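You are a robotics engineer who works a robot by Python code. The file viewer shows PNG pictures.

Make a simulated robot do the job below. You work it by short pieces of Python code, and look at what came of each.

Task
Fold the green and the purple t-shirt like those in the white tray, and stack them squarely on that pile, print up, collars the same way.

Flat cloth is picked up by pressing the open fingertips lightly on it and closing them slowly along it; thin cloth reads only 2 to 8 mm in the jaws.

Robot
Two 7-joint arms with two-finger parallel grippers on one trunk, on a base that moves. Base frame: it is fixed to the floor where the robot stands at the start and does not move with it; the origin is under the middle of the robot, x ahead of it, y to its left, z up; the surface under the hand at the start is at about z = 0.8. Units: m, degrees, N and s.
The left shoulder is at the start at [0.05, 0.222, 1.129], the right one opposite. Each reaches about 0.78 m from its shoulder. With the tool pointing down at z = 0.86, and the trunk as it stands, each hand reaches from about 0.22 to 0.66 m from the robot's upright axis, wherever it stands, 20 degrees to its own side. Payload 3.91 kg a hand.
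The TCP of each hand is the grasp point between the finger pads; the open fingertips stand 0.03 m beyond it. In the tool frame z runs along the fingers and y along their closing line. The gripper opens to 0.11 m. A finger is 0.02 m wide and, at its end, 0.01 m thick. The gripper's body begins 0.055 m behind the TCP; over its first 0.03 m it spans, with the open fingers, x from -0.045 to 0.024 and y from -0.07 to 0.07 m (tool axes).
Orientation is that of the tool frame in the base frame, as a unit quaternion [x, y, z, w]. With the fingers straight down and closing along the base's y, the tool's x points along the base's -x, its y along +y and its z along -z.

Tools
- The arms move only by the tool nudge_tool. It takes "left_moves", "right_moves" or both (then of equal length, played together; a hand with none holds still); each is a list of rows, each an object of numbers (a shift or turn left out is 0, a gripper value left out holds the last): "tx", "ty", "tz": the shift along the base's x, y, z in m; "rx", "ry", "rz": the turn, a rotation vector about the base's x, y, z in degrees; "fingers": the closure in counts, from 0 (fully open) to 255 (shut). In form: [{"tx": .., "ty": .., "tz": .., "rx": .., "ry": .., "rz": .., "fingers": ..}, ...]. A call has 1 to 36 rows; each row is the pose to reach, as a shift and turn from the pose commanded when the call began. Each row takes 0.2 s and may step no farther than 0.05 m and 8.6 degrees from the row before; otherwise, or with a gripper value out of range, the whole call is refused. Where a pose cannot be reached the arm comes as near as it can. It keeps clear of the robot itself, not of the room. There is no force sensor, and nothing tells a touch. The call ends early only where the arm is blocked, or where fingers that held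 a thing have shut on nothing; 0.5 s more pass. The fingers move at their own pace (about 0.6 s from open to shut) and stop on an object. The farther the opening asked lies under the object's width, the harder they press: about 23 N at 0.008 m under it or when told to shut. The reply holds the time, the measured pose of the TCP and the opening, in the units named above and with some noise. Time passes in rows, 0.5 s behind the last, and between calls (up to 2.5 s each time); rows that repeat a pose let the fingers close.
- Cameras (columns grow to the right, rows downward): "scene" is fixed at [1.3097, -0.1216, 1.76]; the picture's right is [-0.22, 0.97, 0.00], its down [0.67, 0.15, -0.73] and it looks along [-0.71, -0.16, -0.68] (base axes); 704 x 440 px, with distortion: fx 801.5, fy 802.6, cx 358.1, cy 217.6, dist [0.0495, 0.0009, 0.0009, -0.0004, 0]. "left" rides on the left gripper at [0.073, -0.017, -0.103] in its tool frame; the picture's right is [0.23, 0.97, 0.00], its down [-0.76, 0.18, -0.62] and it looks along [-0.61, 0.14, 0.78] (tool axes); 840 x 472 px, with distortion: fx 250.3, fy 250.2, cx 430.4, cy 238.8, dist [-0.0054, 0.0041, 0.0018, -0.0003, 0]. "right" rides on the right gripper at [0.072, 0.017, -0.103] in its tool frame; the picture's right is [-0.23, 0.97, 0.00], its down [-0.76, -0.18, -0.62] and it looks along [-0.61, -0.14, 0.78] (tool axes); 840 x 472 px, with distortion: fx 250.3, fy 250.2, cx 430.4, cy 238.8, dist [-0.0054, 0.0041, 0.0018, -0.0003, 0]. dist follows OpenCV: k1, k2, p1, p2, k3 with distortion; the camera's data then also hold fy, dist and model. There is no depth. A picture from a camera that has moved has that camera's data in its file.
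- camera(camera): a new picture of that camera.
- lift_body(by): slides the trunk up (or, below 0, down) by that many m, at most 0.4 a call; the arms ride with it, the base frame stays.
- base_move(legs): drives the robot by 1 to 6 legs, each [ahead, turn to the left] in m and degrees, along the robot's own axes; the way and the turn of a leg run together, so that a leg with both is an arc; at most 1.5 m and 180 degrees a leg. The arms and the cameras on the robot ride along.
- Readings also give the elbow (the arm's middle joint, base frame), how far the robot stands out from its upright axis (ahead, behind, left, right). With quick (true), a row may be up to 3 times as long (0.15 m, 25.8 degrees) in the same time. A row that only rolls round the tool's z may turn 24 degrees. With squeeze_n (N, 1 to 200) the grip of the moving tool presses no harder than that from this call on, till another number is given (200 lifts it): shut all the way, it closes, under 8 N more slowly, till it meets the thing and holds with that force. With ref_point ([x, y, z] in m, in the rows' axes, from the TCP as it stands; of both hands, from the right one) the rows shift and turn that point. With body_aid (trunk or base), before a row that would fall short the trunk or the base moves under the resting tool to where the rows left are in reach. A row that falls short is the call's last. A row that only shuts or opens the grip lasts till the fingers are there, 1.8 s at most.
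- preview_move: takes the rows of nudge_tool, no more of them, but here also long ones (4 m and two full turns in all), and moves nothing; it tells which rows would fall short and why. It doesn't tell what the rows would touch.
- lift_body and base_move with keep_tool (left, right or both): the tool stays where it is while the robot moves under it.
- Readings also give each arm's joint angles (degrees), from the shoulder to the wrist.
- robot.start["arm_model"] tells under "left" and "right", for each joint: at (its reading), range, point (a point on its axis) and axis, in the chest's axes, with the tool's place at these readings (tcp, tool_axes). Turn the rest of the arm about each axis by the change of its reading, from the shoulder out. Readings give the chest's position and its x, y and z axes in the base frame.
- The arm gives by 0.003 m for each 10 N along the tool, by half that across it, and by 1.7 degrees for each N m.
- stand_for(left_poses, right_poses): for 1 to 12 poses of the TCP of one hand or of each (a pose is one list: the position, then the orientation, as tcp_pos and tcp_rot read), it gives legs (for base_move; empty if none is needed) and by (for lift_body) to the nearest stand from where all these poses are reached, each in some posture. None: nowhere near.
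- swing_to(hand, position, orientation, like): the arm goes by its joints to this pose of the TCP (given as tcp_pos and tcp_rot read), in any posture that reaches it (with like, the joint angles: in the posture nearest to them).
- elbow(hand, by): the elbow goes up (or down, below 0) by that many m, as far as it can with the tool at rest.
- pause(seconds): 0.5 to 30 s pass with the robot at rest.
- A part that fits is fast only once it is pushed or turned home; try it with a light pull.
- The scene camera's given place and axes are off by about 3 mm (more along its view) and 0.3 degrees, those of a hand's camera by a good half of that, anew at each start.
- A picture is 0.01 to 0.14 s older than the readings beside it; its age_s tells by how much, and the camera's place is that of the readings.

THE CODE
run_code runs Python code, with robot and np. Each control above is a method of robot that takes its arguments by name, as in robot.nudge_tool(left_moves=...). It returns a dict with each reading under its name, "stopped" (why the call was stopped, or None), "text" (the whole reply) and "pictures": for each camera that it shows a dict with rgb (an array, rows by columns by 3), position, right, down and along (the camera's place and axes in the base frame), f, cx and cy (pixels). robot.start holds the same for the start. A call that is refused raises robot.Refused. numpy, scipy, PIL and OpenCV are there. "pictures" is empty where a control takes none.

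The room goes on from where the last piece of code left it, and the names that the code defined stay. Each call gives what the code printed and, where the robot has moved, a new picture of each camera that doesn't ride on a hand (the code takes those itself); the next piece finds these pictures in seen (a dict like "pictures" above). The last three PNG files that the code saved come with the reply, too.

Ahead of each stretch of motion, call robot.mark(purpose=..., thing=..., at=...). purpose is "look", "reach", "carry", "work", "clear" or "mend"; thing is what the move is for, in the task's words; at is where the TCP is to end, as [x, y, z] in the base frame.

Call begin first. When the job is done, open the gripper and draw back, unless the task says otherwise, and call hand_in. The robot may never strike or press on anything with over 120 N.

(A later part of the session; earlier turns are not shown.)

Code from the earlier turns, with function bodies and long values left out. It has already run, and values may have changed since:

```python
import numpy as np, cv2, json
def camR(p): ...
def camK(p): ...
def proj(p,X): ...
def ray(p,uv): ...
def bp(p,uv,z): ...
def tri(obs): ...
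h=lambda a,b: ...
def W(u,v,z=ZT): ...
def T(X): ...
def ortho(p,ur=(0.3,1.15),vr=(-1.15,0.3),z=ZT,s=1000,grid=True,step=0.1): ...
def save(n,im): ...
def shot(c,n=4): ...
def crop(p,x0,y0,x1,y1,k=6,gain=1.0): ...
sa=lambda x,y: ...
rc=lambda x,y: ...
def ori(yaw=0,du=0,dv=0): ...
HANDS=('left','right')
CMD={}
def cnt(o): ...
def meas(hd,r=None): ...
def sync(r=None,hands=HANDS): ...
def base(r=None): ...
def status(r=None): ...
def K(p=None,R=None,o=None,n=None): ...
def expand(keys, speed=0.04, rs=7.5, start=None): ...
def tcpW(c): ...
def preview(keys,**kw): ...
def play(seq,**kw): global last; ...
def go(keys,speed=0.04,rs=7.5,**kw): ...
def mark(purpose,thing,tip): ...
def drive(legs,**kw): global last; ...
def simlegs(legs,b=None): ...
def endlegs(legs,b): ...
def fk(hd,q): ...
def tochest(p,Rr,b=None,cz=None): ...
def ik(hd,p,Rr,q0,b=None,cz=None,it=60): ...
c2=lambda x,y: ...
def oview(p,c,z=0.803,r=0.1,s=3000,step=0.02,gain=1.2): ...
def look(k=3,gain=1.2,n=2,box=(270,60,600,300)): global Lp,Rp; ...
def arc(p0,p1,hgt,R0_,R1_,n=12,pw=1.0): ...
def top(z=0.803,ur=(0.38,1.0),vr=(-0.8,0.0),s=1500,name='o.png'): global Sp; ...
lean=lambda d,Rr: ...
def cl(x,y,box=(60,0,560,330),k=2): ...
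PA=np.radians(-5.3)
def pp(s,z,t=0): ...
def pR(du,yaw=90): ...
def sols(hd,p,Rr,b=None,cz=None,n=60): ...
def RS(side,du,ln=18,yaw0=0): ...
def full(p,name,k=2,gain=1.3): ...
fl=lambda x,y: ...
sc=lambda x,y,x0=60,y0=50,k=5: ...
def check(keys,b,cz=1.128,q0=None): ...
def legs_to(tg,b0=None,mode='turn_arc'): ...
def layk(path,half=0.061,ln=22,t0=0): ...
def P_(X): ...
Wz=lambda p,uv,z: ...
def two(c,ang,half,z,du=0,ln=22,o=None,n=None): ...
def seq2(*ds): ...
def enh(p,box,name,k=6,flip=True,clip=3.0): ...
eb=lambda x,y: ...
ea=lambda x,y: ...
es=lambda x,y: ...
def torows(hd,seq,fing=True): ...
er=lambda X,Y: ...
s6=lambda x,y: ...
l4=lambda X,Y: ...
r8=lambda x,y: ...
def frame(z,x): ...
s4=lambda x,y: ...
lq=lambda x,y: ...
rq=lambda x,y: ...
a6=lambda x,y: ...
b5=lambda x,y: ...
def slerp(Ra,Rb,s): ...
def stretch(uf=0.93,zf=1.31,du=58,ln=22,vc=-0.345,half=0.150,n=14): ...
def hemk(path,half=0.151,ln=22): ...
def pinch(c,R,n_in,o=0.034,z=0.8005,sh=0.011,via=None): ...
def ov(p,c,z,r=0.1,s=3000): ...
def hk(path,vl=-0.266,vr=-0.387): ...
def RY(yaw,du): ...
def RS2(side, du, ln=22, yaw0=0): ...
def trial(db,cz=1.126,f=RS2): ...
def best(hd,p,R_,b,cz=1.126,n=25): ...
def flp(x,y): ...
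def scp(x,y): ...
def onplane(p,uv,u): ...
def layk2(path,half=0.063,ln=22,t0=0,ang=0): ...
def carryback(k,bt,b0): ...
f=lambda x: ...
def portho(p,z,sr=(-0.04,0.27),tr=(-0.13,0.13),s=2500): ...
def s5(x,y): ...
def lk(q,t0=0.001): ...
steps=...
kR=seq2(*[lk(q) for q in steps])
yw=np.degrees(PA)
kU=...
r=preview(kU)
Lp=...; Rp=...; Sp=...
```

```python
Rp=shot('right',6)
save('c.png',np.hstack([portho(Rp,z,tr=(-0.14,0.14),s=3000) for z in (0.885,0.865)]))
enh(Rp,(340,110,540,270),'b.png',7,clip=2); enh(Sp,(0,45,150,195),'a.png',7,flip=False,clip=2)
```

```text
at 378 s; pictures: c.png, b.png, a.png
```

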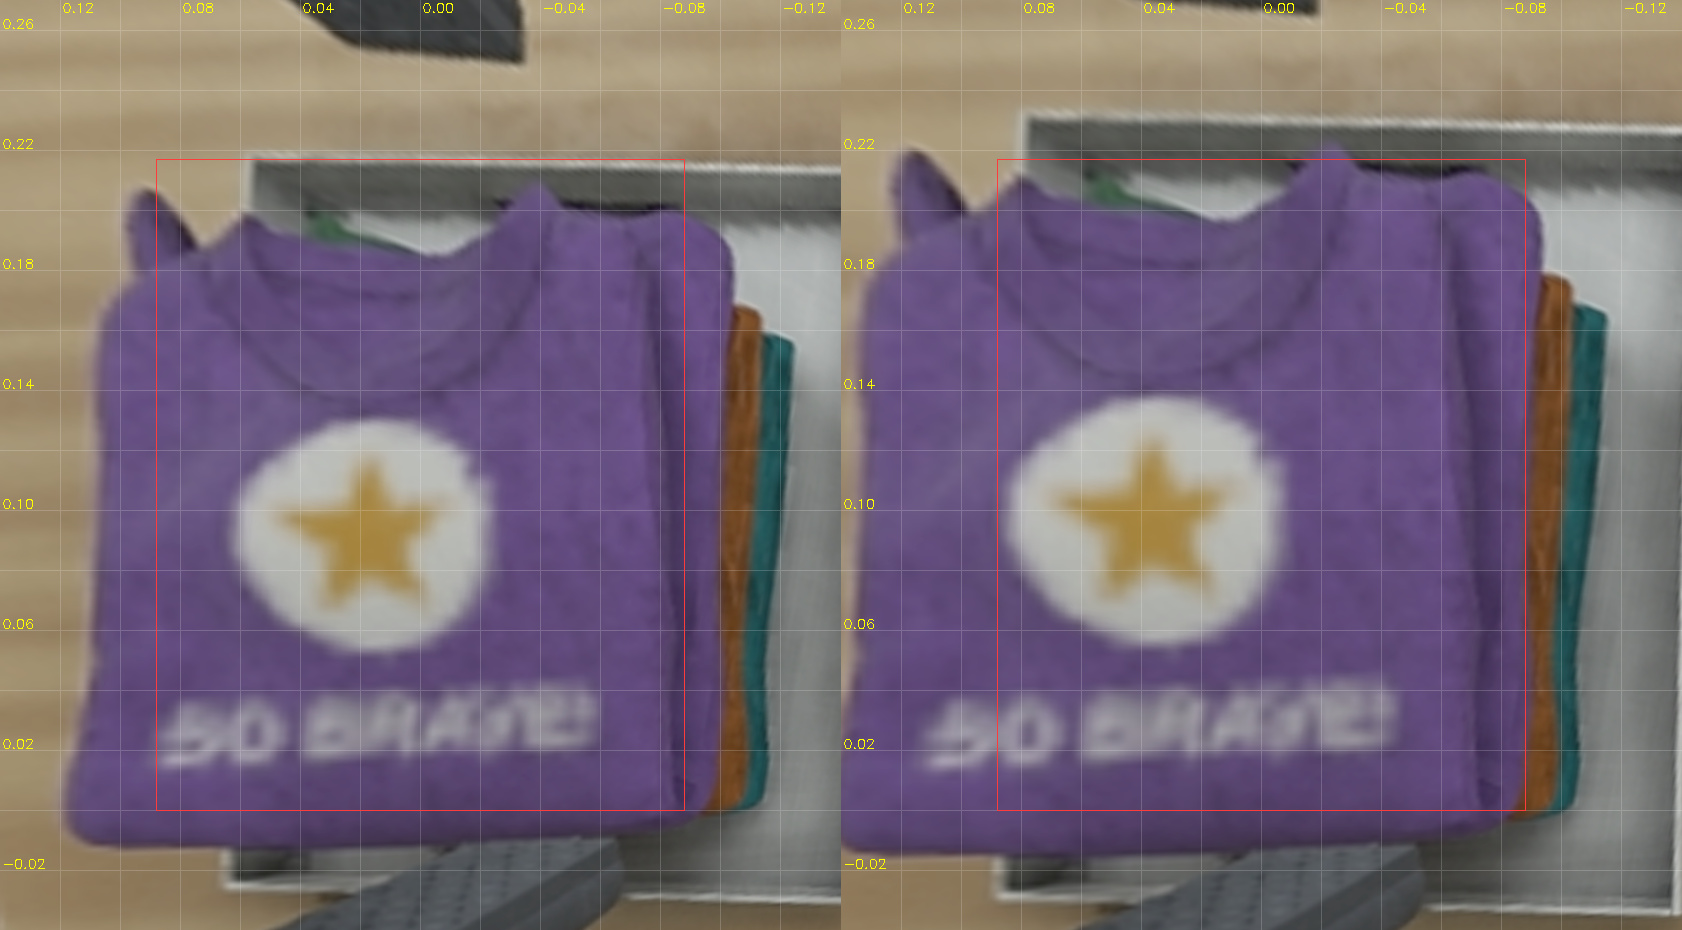

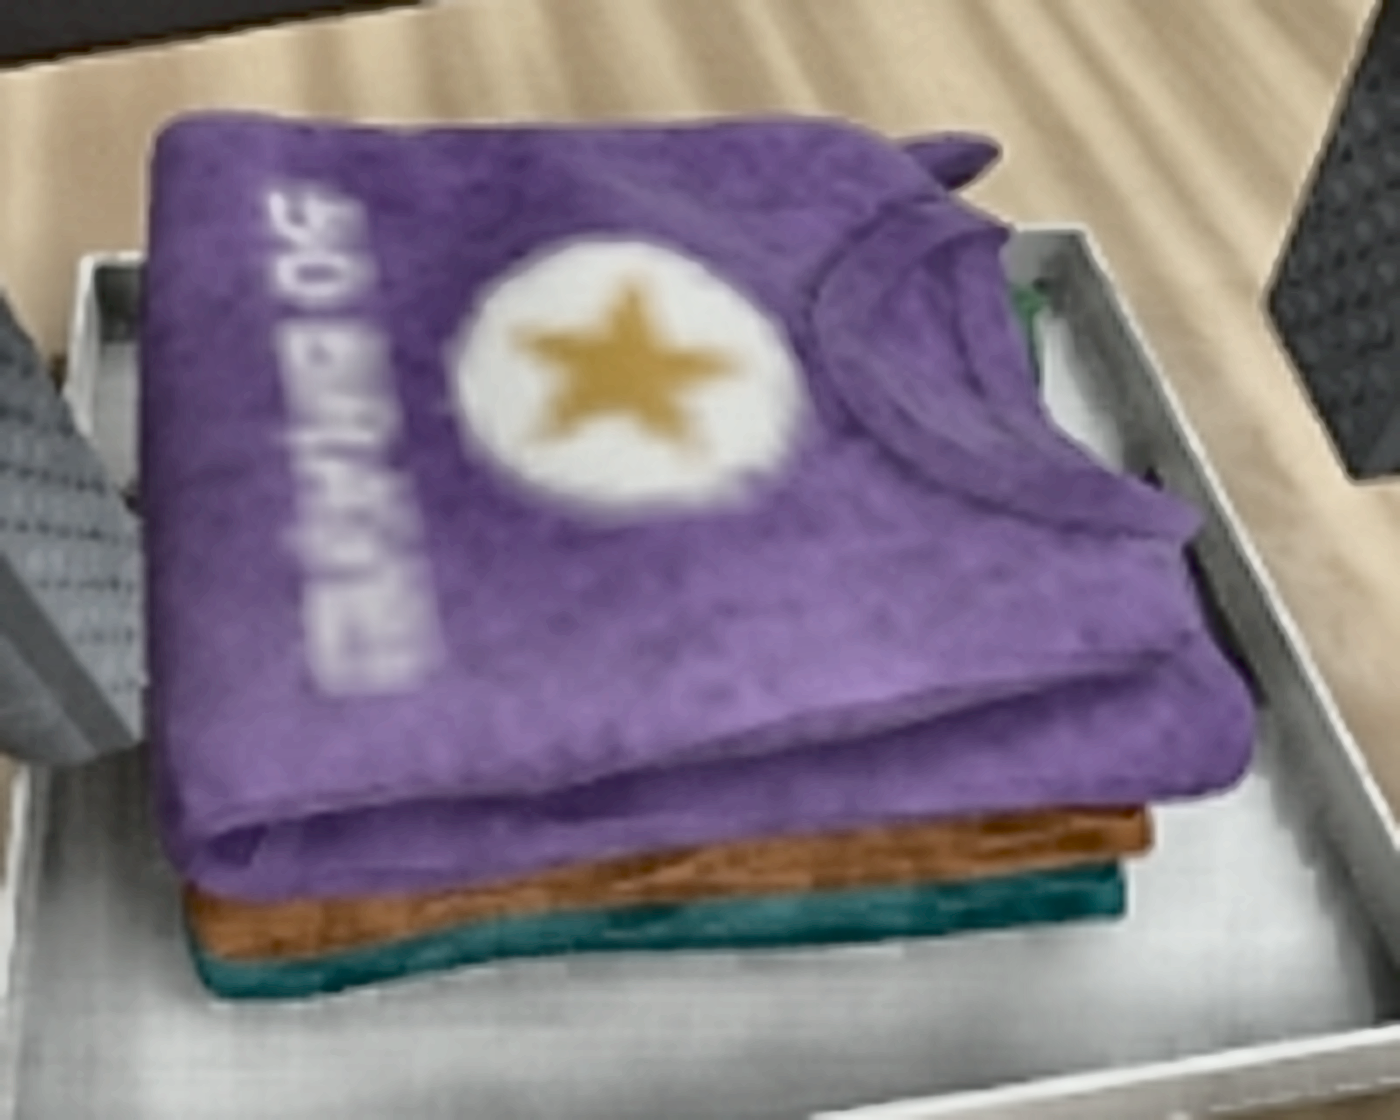

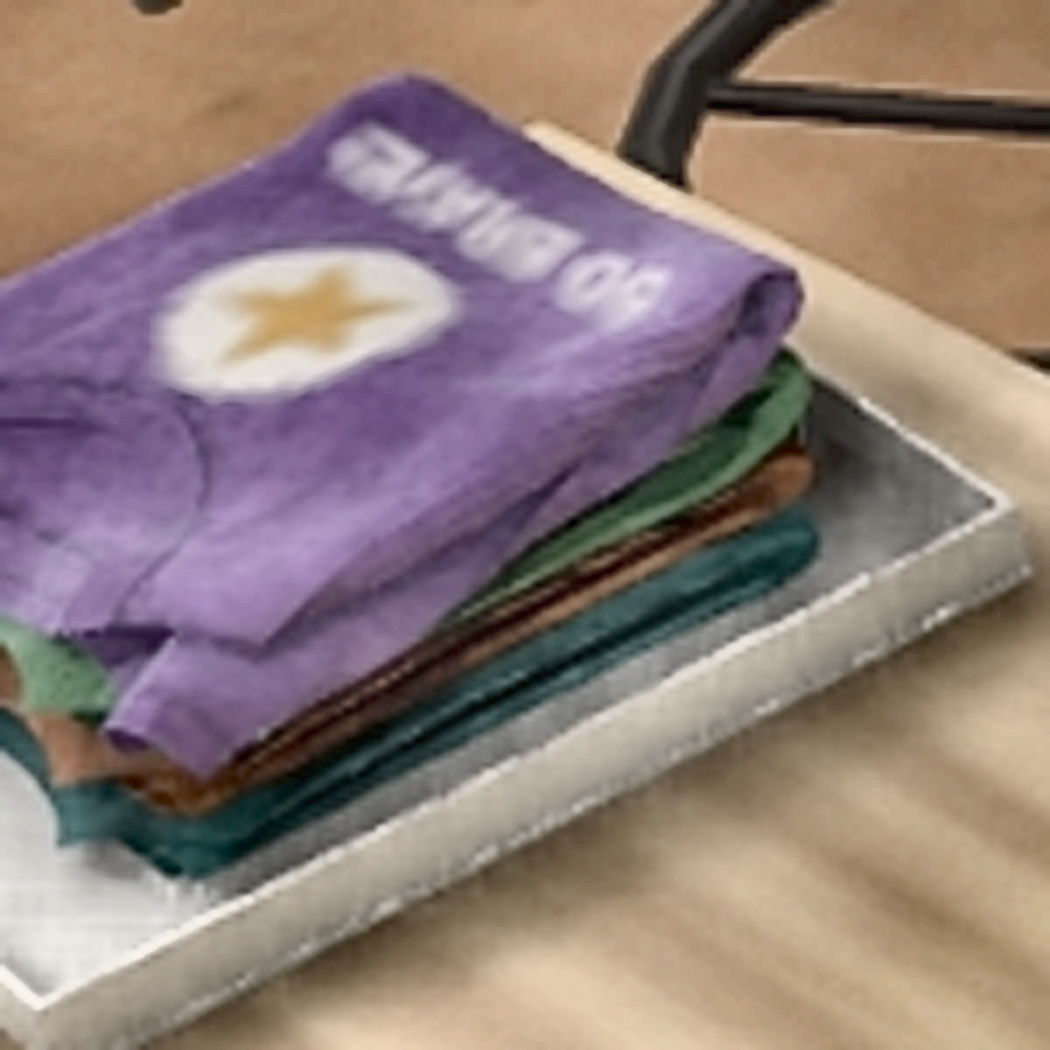

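```python
def side(s_,z,tl,tr_,o=None,n=None,du=0,ln=0):
    return {'left':K(pp(s_,z,tl),RS('left',du,ln,yw),o,n),'right':K(pp(s_,z,tr_),RS2('right',du,ln,yw),o,n)}
kS=seq2(side(0.16,0.91,0.138,-0.128,0.05),side(0.163,0.852,0.134,-0.122,0.05,3))
kS2=seq2(side(0.163,0.852,0.099,-0.0965,0.05,5))
r=preview({hd:kS[hd]+kS2[hd] for hd in HANDS})
if 'every row' in r['text']:
    mark('work','purple t-shirt (square its sides on the pile)',kS2['left'][-1]['p'])
    go(kS); Sp=shot('scene',3); Lp=shot('left',2); Rp=shot('right',2); full(Lp,'l.png'); full(Rp,'r.png')
```

```text
rows 13 | every row is in reach
t 380.6 stopped None base [  0.158  -0.611 -25.164] chest z 1.1264
left tip [ 0.6607 -0.7054  0.852 ] err mm [-0.   0.2  0. ] ang 0.1 open 0.0503 elbow [ 0.6  -0.43  1.15] q [96.2, 28.0, -109.6, 85.3, -82.9, 73.8, -14.7]
right tip [ 0.6369 -0.9608  0.8516] err mm [-0.2 -0.3 -0.4] ang 0.1 open 0.0505 elbow [ 0.35 -1.    1.07] q [78.7, 12.7, -77.3, 50.4, -104.8, 90.8, 106.4]
at 381 s; pictures: scene, l.png, r.png
```

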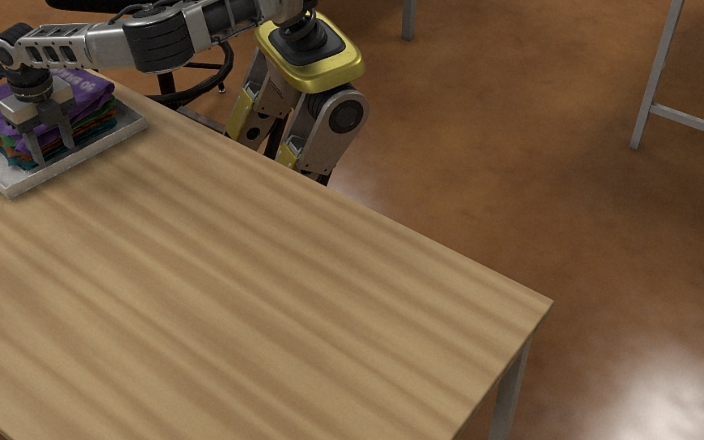

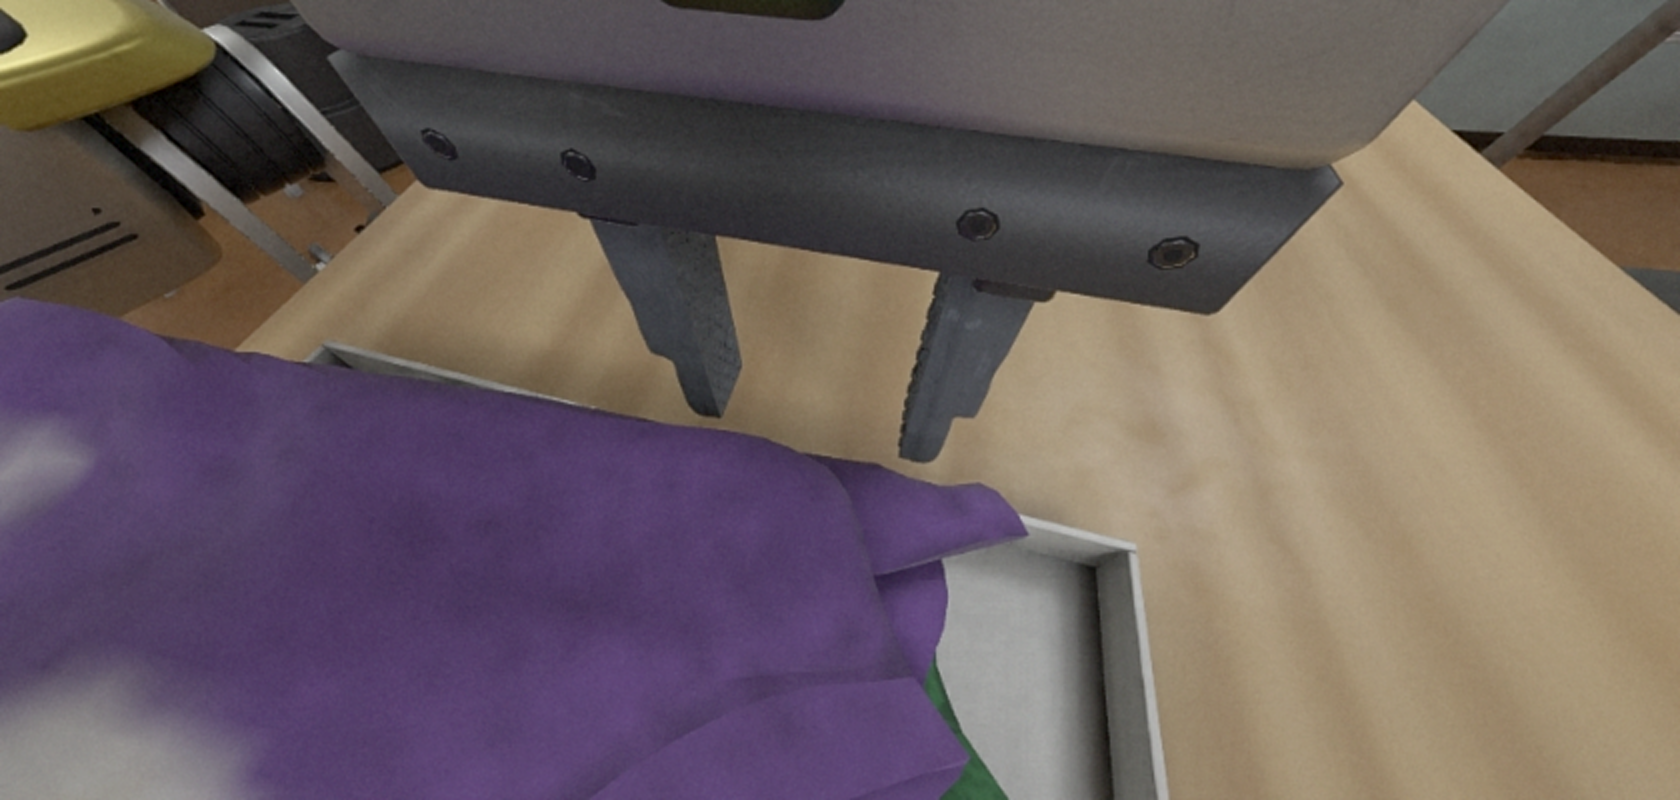

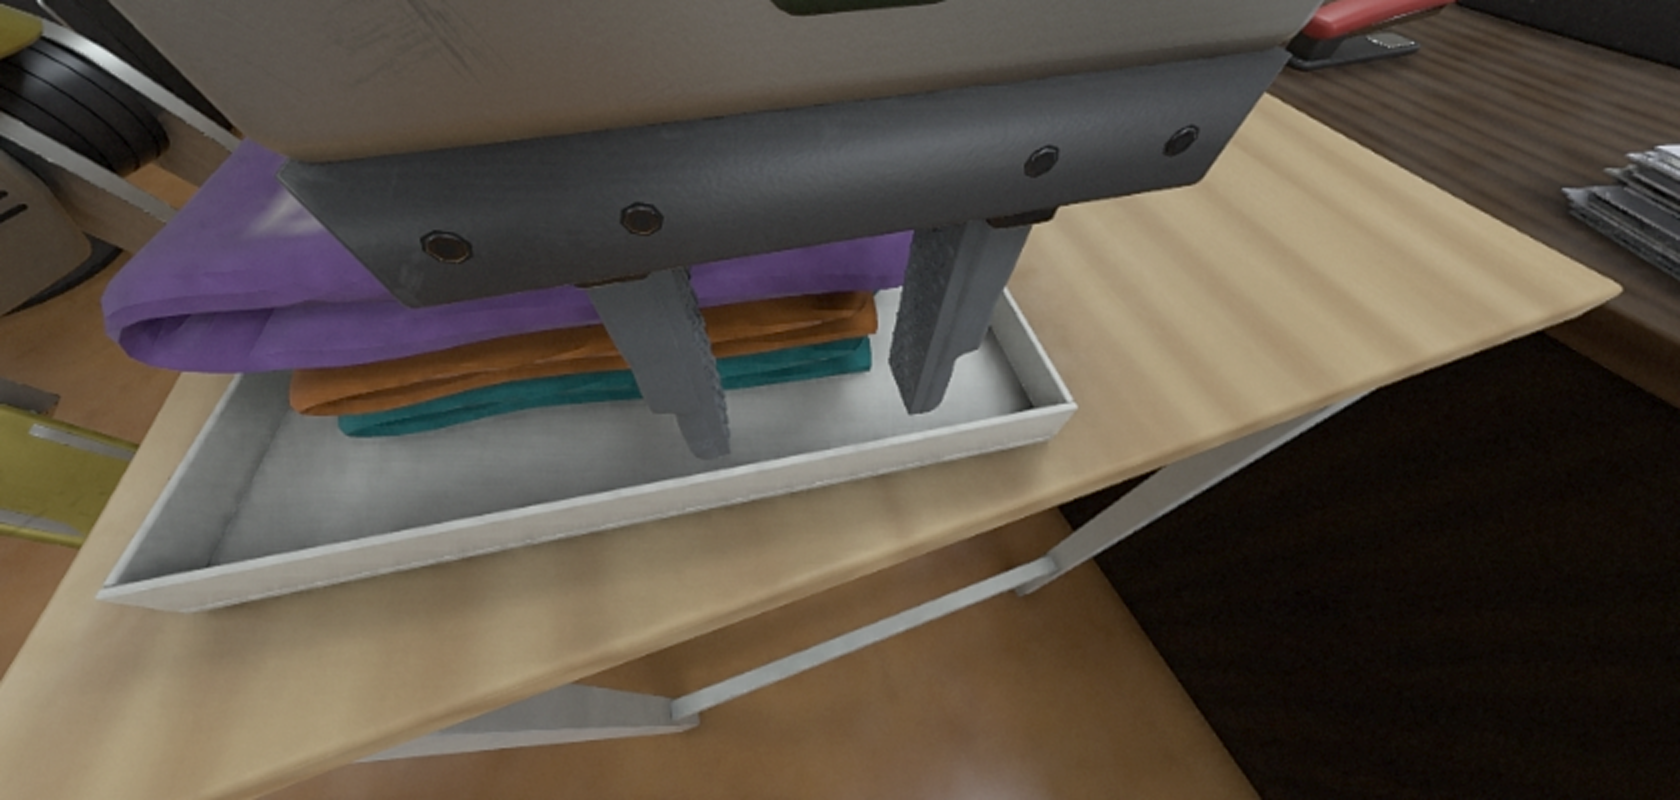

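```python
go(kS2); Sp=shot('scene',3); Lp=shot('left',2); Rp=shot('right',2); full(Lp,'l.png'); full(Rp,'r.png'); enh(Sp,(0,45,150,195),'a.png',6,flip=False,clip=2)
```

```text
t 382.0 stopped None base [  0.158  -0.611 -25.164] chest z 1.1264
left tip [ 0.6577 -0.7402  0.8518] err mm [ 0.2  0.3 -0.2] ang 0.1 open 0.0503 elbow [ 0.59 -0.47  1.14] q [95.0, 21.6, -108.4, 78.9, -82.0, 74.7, -14.5]
right tip [ 0.6396 -0.9349  0.8521] err mm [0.2 0.2 0.1] ang 0.1 open 0.0505 elbow [ 0.36 -0.99  1.07] q [78.6, 10.8, -77.6, 52.1, -105.0, 91.1, 110.0]
at 382 s; pictures: scene, l.png, r.png, a.png
```

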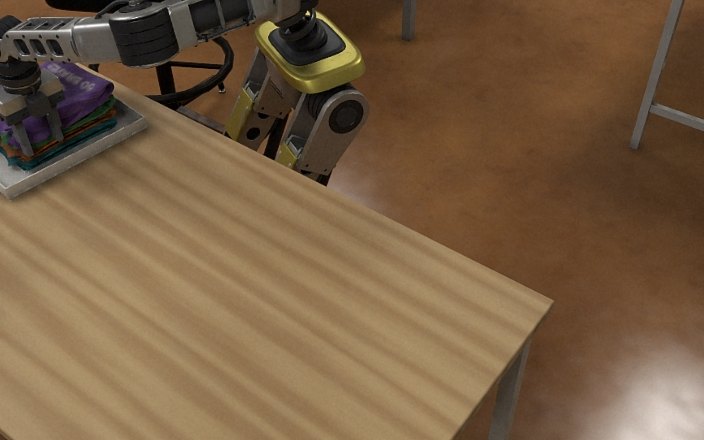

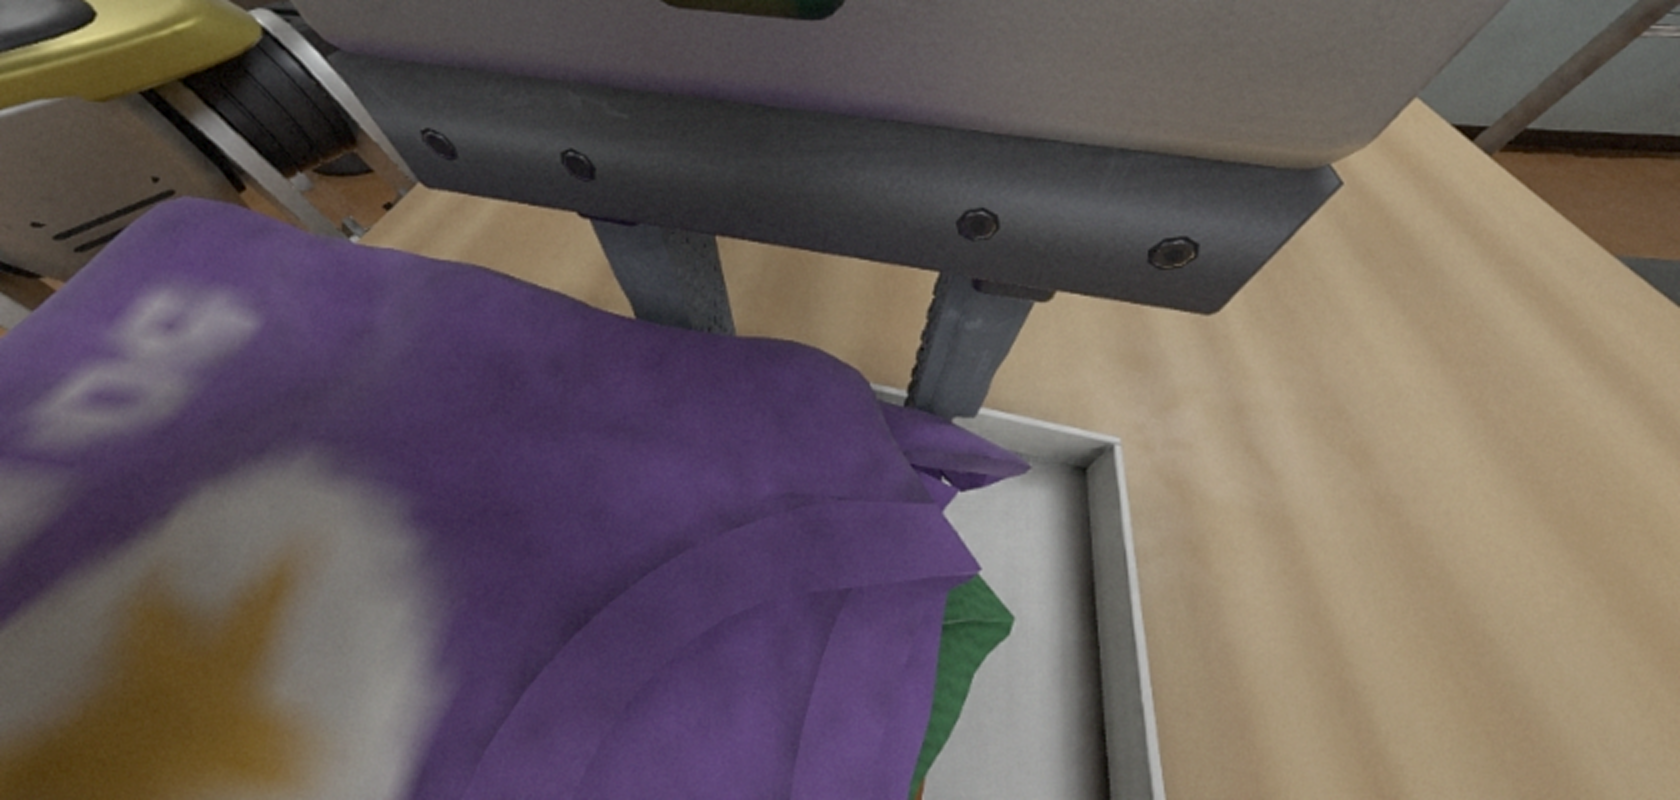

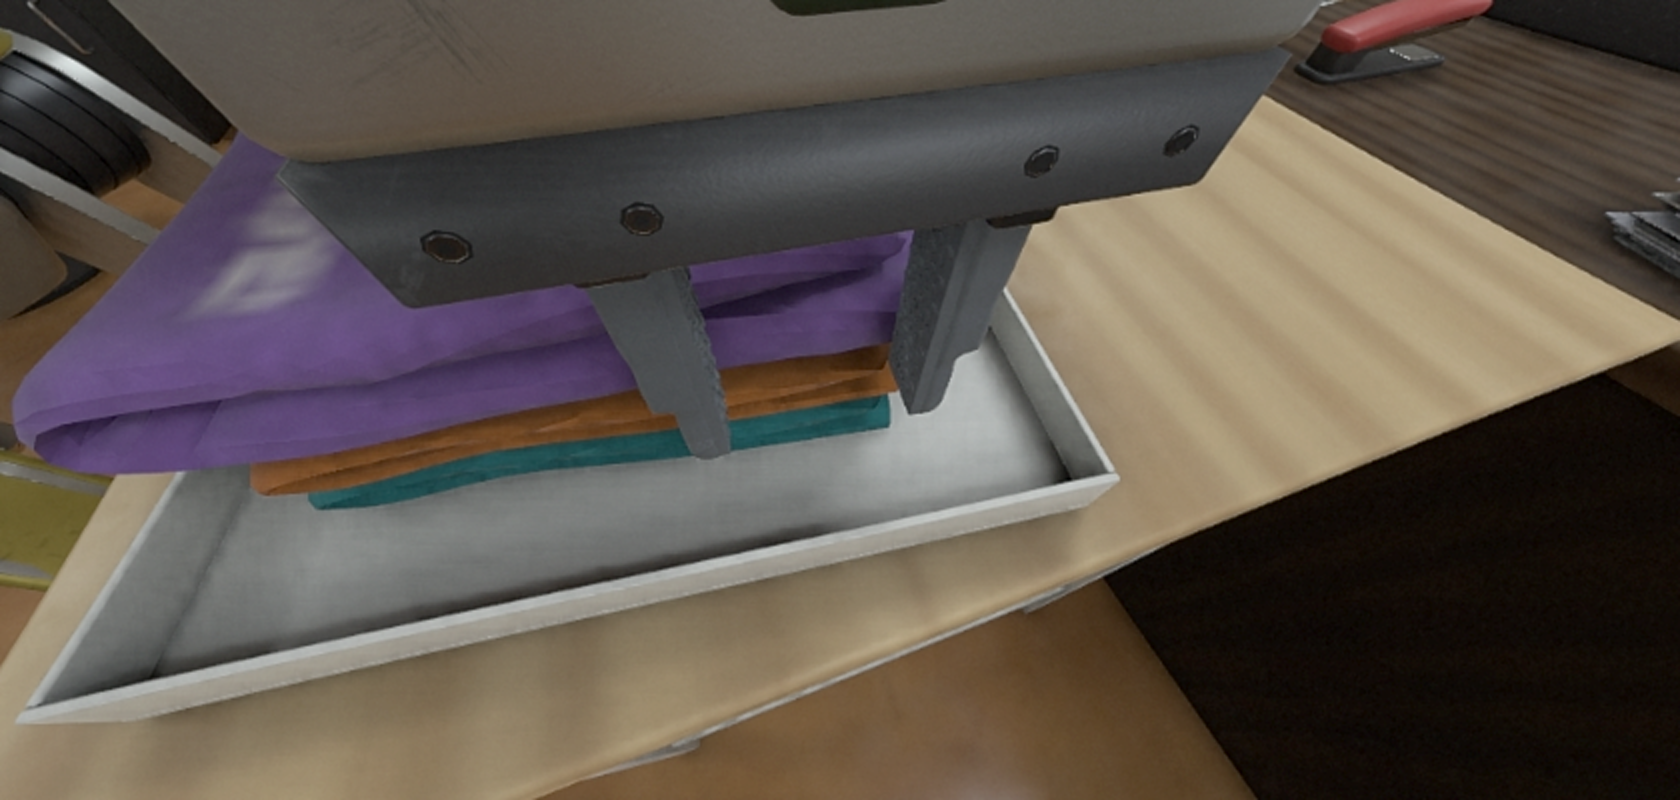

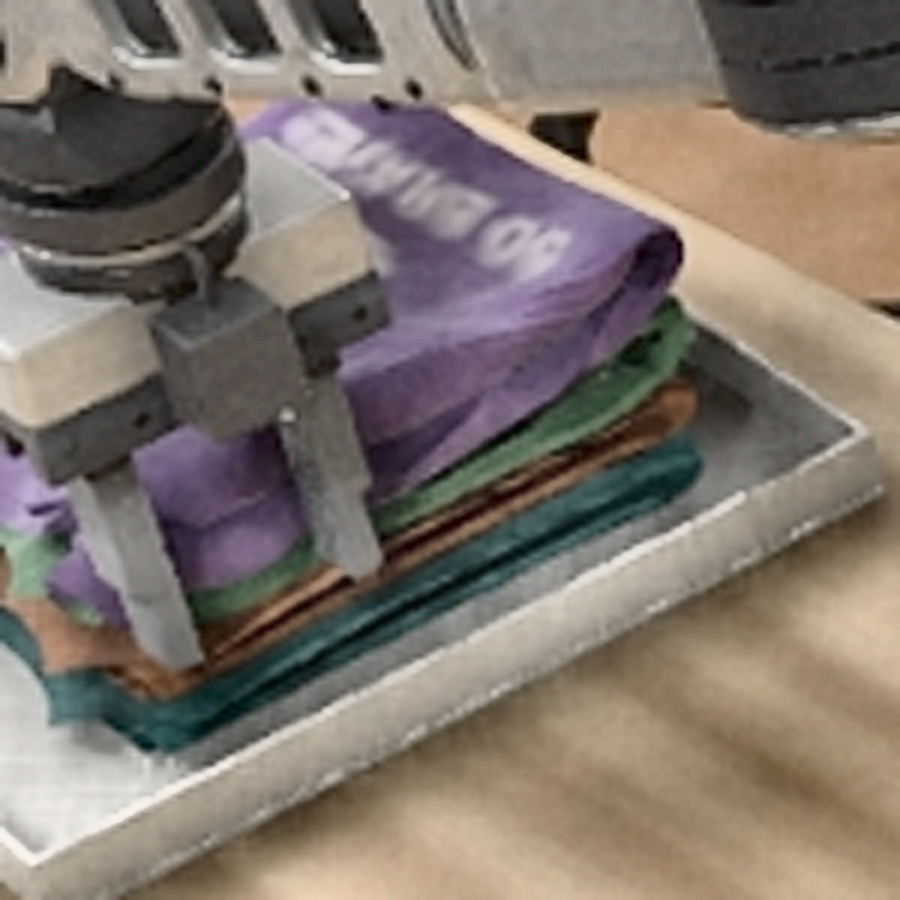

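```python
kU=seq2(side(0.163,0.856,0.130,-0.122,0.05,3),side(0.155,0.93,0.14,-0.135,0.07))
kU['left'].append(K(pp(0.11,1.08,0.085),RS('left',3,22,yw),0.11)); kU['right'].append(K(pp(0.06,1.07,-0.17),RS2('right',8,8,yw),0.11))
r=preview(kU)
if 'every row' in r['text']:
    mark('clear','purple t-shirt (hands clear of the pile)',kU['left'][-1]['p'])
    go(kU)
    Sp=shot('scene',6); Lp=shot('left',6); Rp=shot('right',6)
    save('c.png',np.hstack([portho(Lp,0.885,tr=(-0.14,0.14),s=3000),portho(Rp,0.865,tr=(-0.14,0.14),s=3000)])); print(P_(Lp['position']).round(3),P_(Rp['position']).round(3))
    enh(Rp,(330,100,540,280),'b.png',6,clip=2); enh(Sp,(0,45,150,195),'a.png',7,flip=False,clip=2)
```

```text
rows 10 | every row is in reach
t 384.6 stopped None base [  0.158  -0.611 -25.164] chest z 1.1273
left tip [ 0.6038 -0.7494  1.0808] err mm [0.5 0.1 0.8] ang 0.3 open 0.1096 elbow [ 0.57 -0.38  1.23] q [114.4, 36.1, -92.1, 97.8, -68.8, 77.3, -7.4]
right tip [ 0.5296 -0.999   1.0704] err mm [-0.4 -0.2  0.4] ang 0.4 open 0.11 elbow [ 0.25 -1.1   1.16] q [96.8, 40.4, -69.5, 83.8, -83.3, 105.0, 115.9]
[0.119 0.067 1.232] [ 0.026 -0.26   1.189]
at 385 s; pictures: scene, c.png, b.png, a.png
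```

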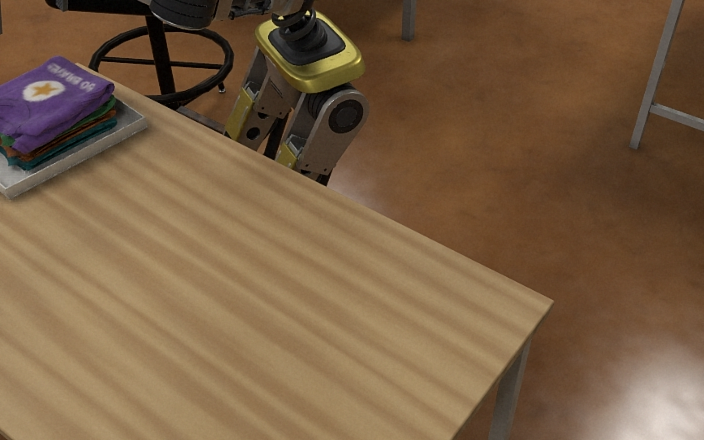

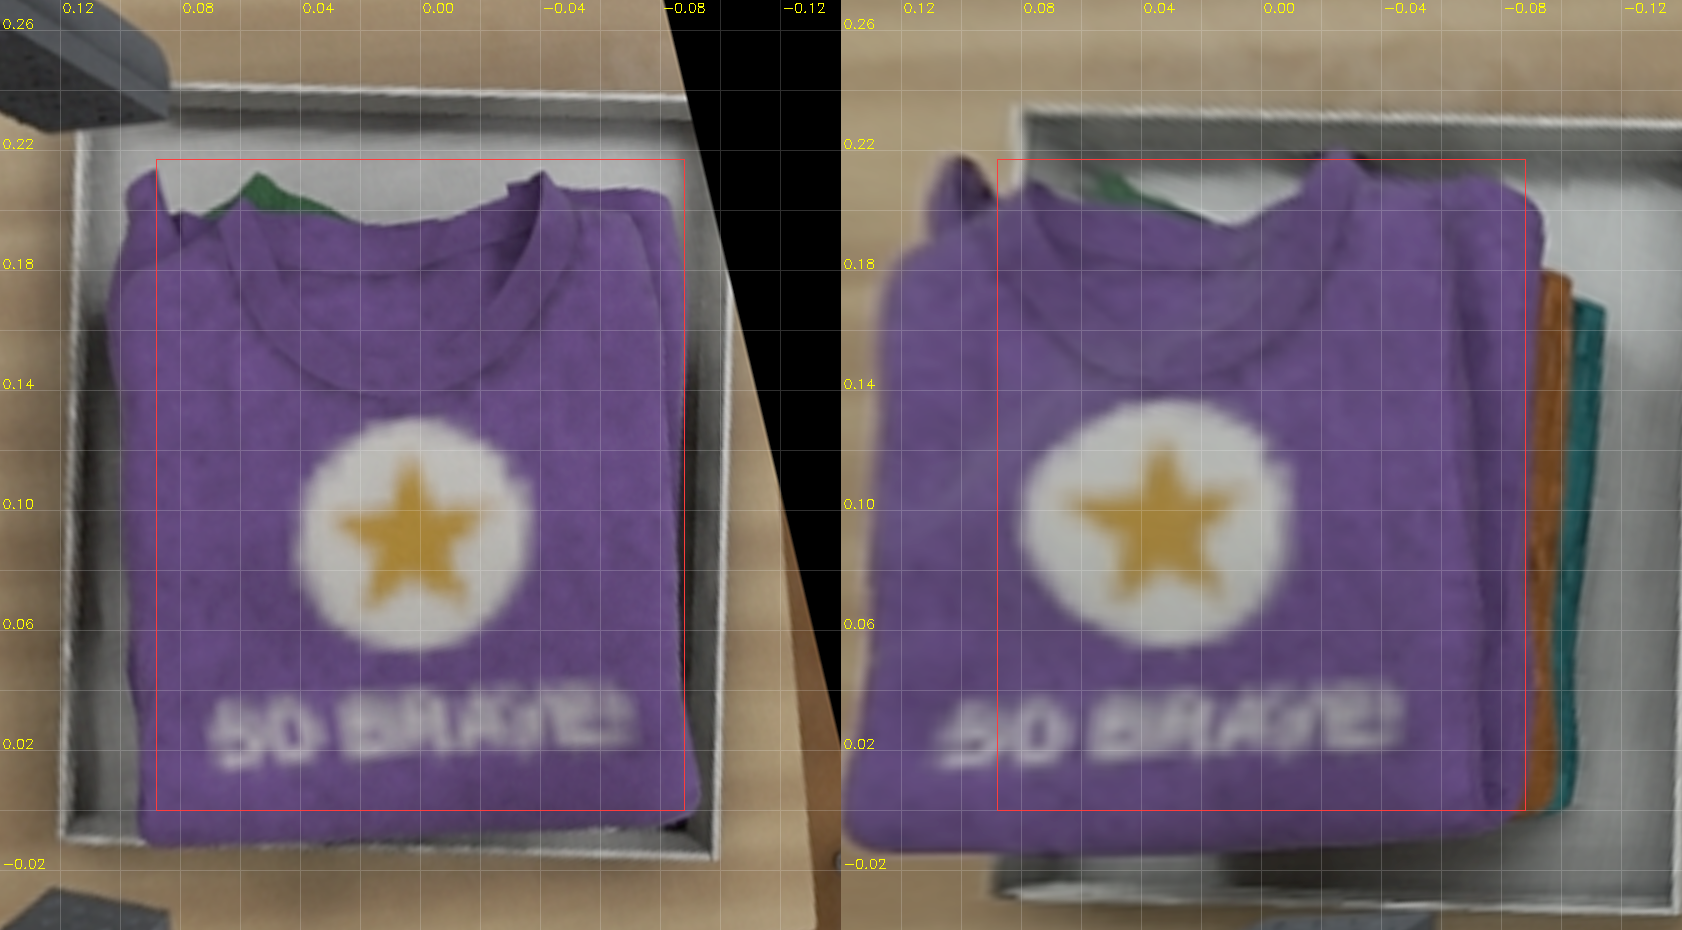

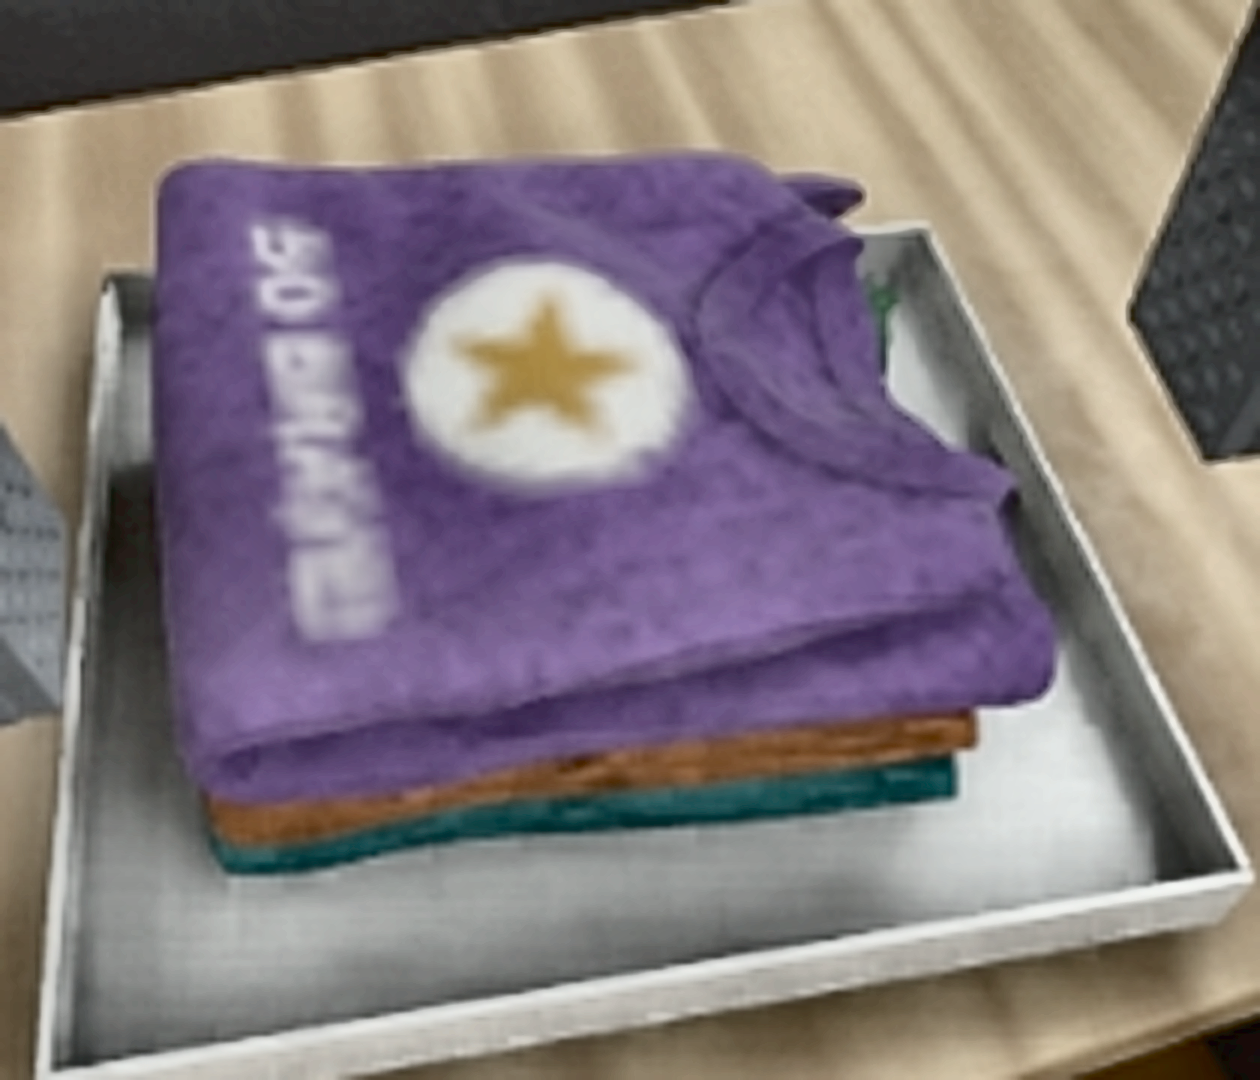

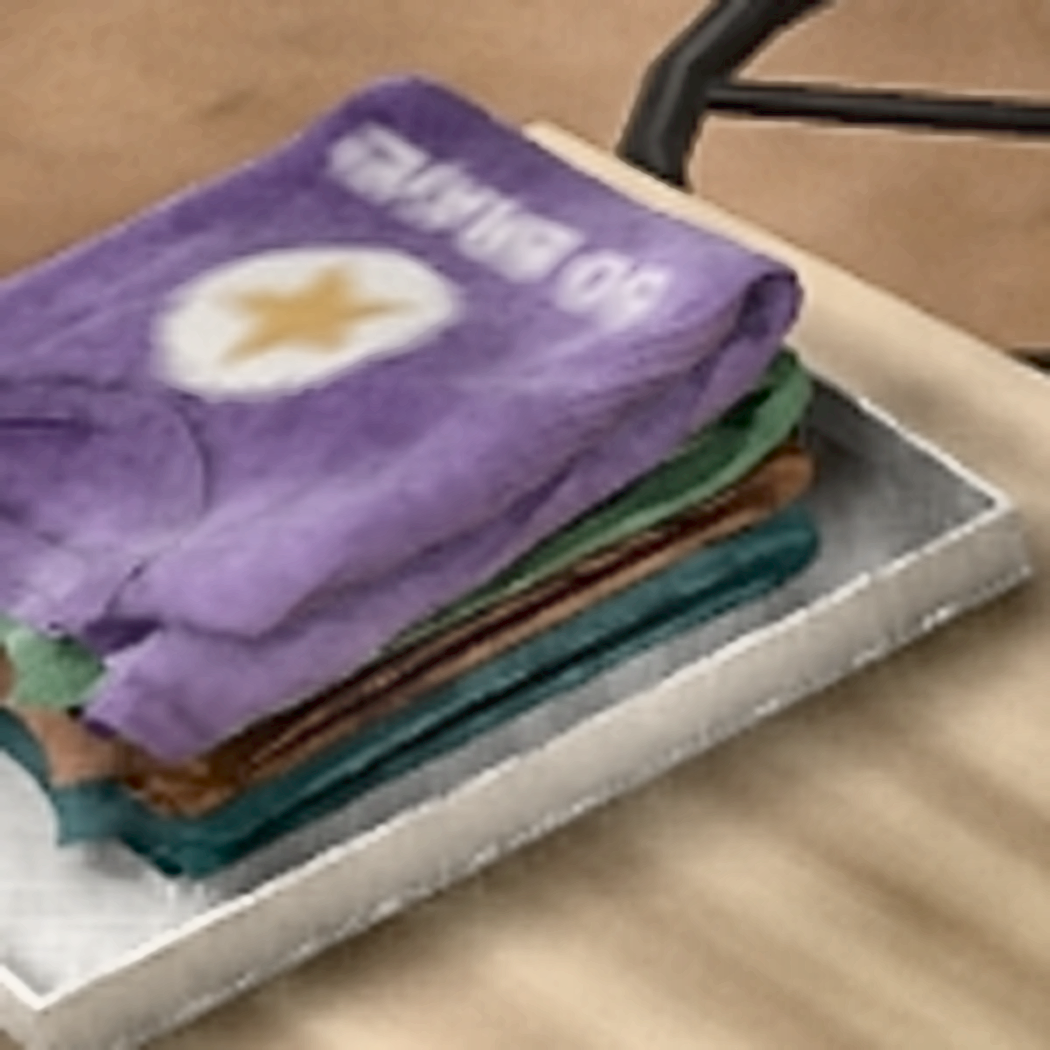

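```python
mark('clear','purple t-shirt (draw back from the tray)',CMD['right']['p']+np.array([-0.2,0.095,0]))
drive([[-0.22,0]])
Sp=shot('scene',6); S0=robot.start['pictures']['scene']
save('a.png',np.hstack([crop(S0,0,40,170,210,4,1.2),crop(Sp,0,40,170,210,4,1.2)]))
save('b.png',np.vstack([S0['rgb'],Sp['rgb']]))
Rp=shot('right',3); Lp=shot('left',3); save('c.png',np.vstack([crop(Lp,0,0,840,472,1,1.2)[::-1,::-1],crop(Rp,0,0,840,472,1,1.2)[::-1,::-1]]))
```

```text
t 386.1 stopped None base [ -0.041  -0.511 -24.964] chest z 1.1274
left tip [ 0.4019 -0.6539  1.0813] err mm [0. 0. 0.] ang 0.0 open 0.1096 elbow [ 0.37 -0.29  1.23] q [114.3, 36.1, -92.1, 98.0, -69.0, 77.2, -7.3]
right tip [ 0.3286 -0.9036  1.0714] err mm [0. 0. 0.] ang 0.0 open 0.11 elbow [ 0.05 -1.    1.16] q [96.7, 40.5, -69.4, 84.0, -83.4, 104.8, 115.9]
at 386 s; pictures: scene, a.png, b.png, c.png
```

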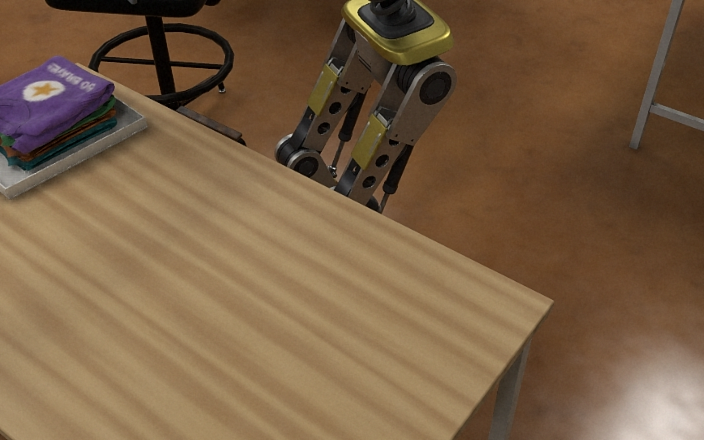

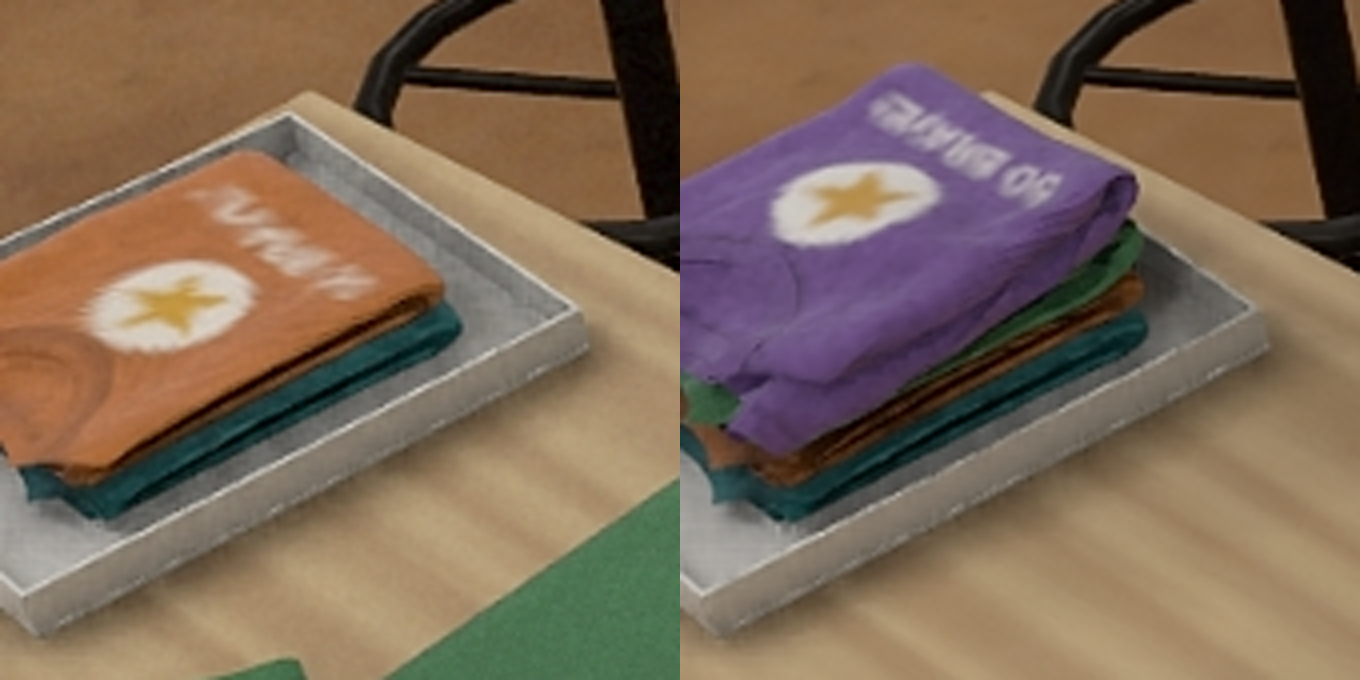

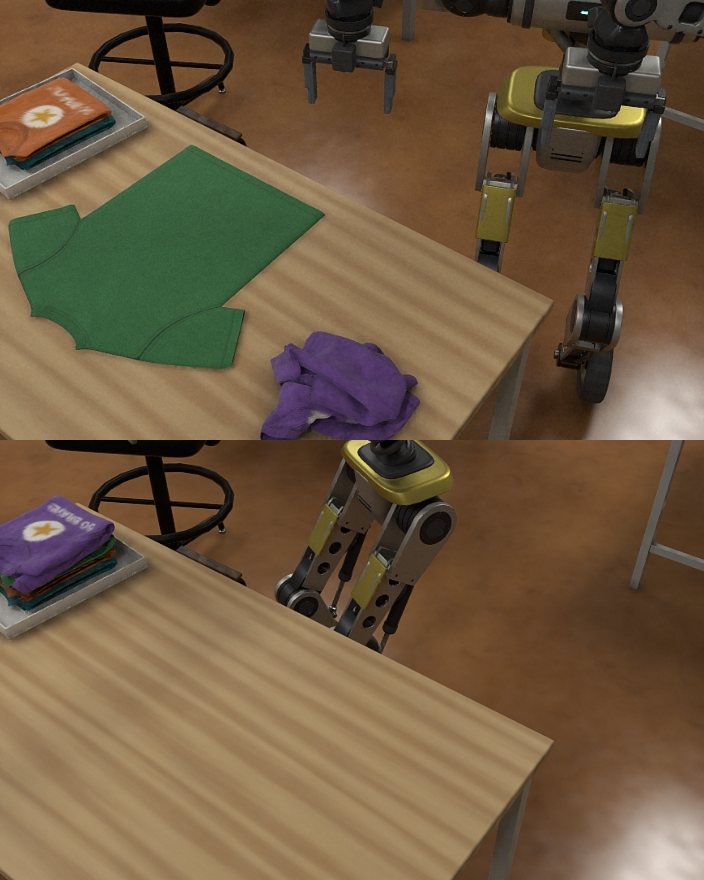

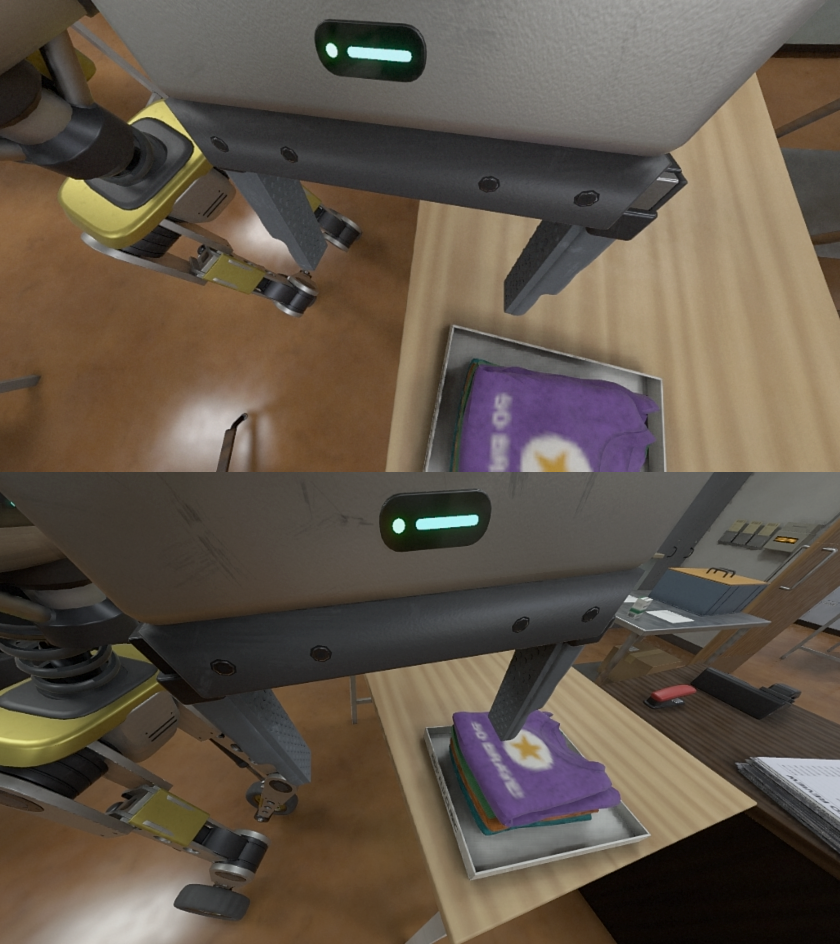

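Request:
hand_in()

```text
Handed in.
```

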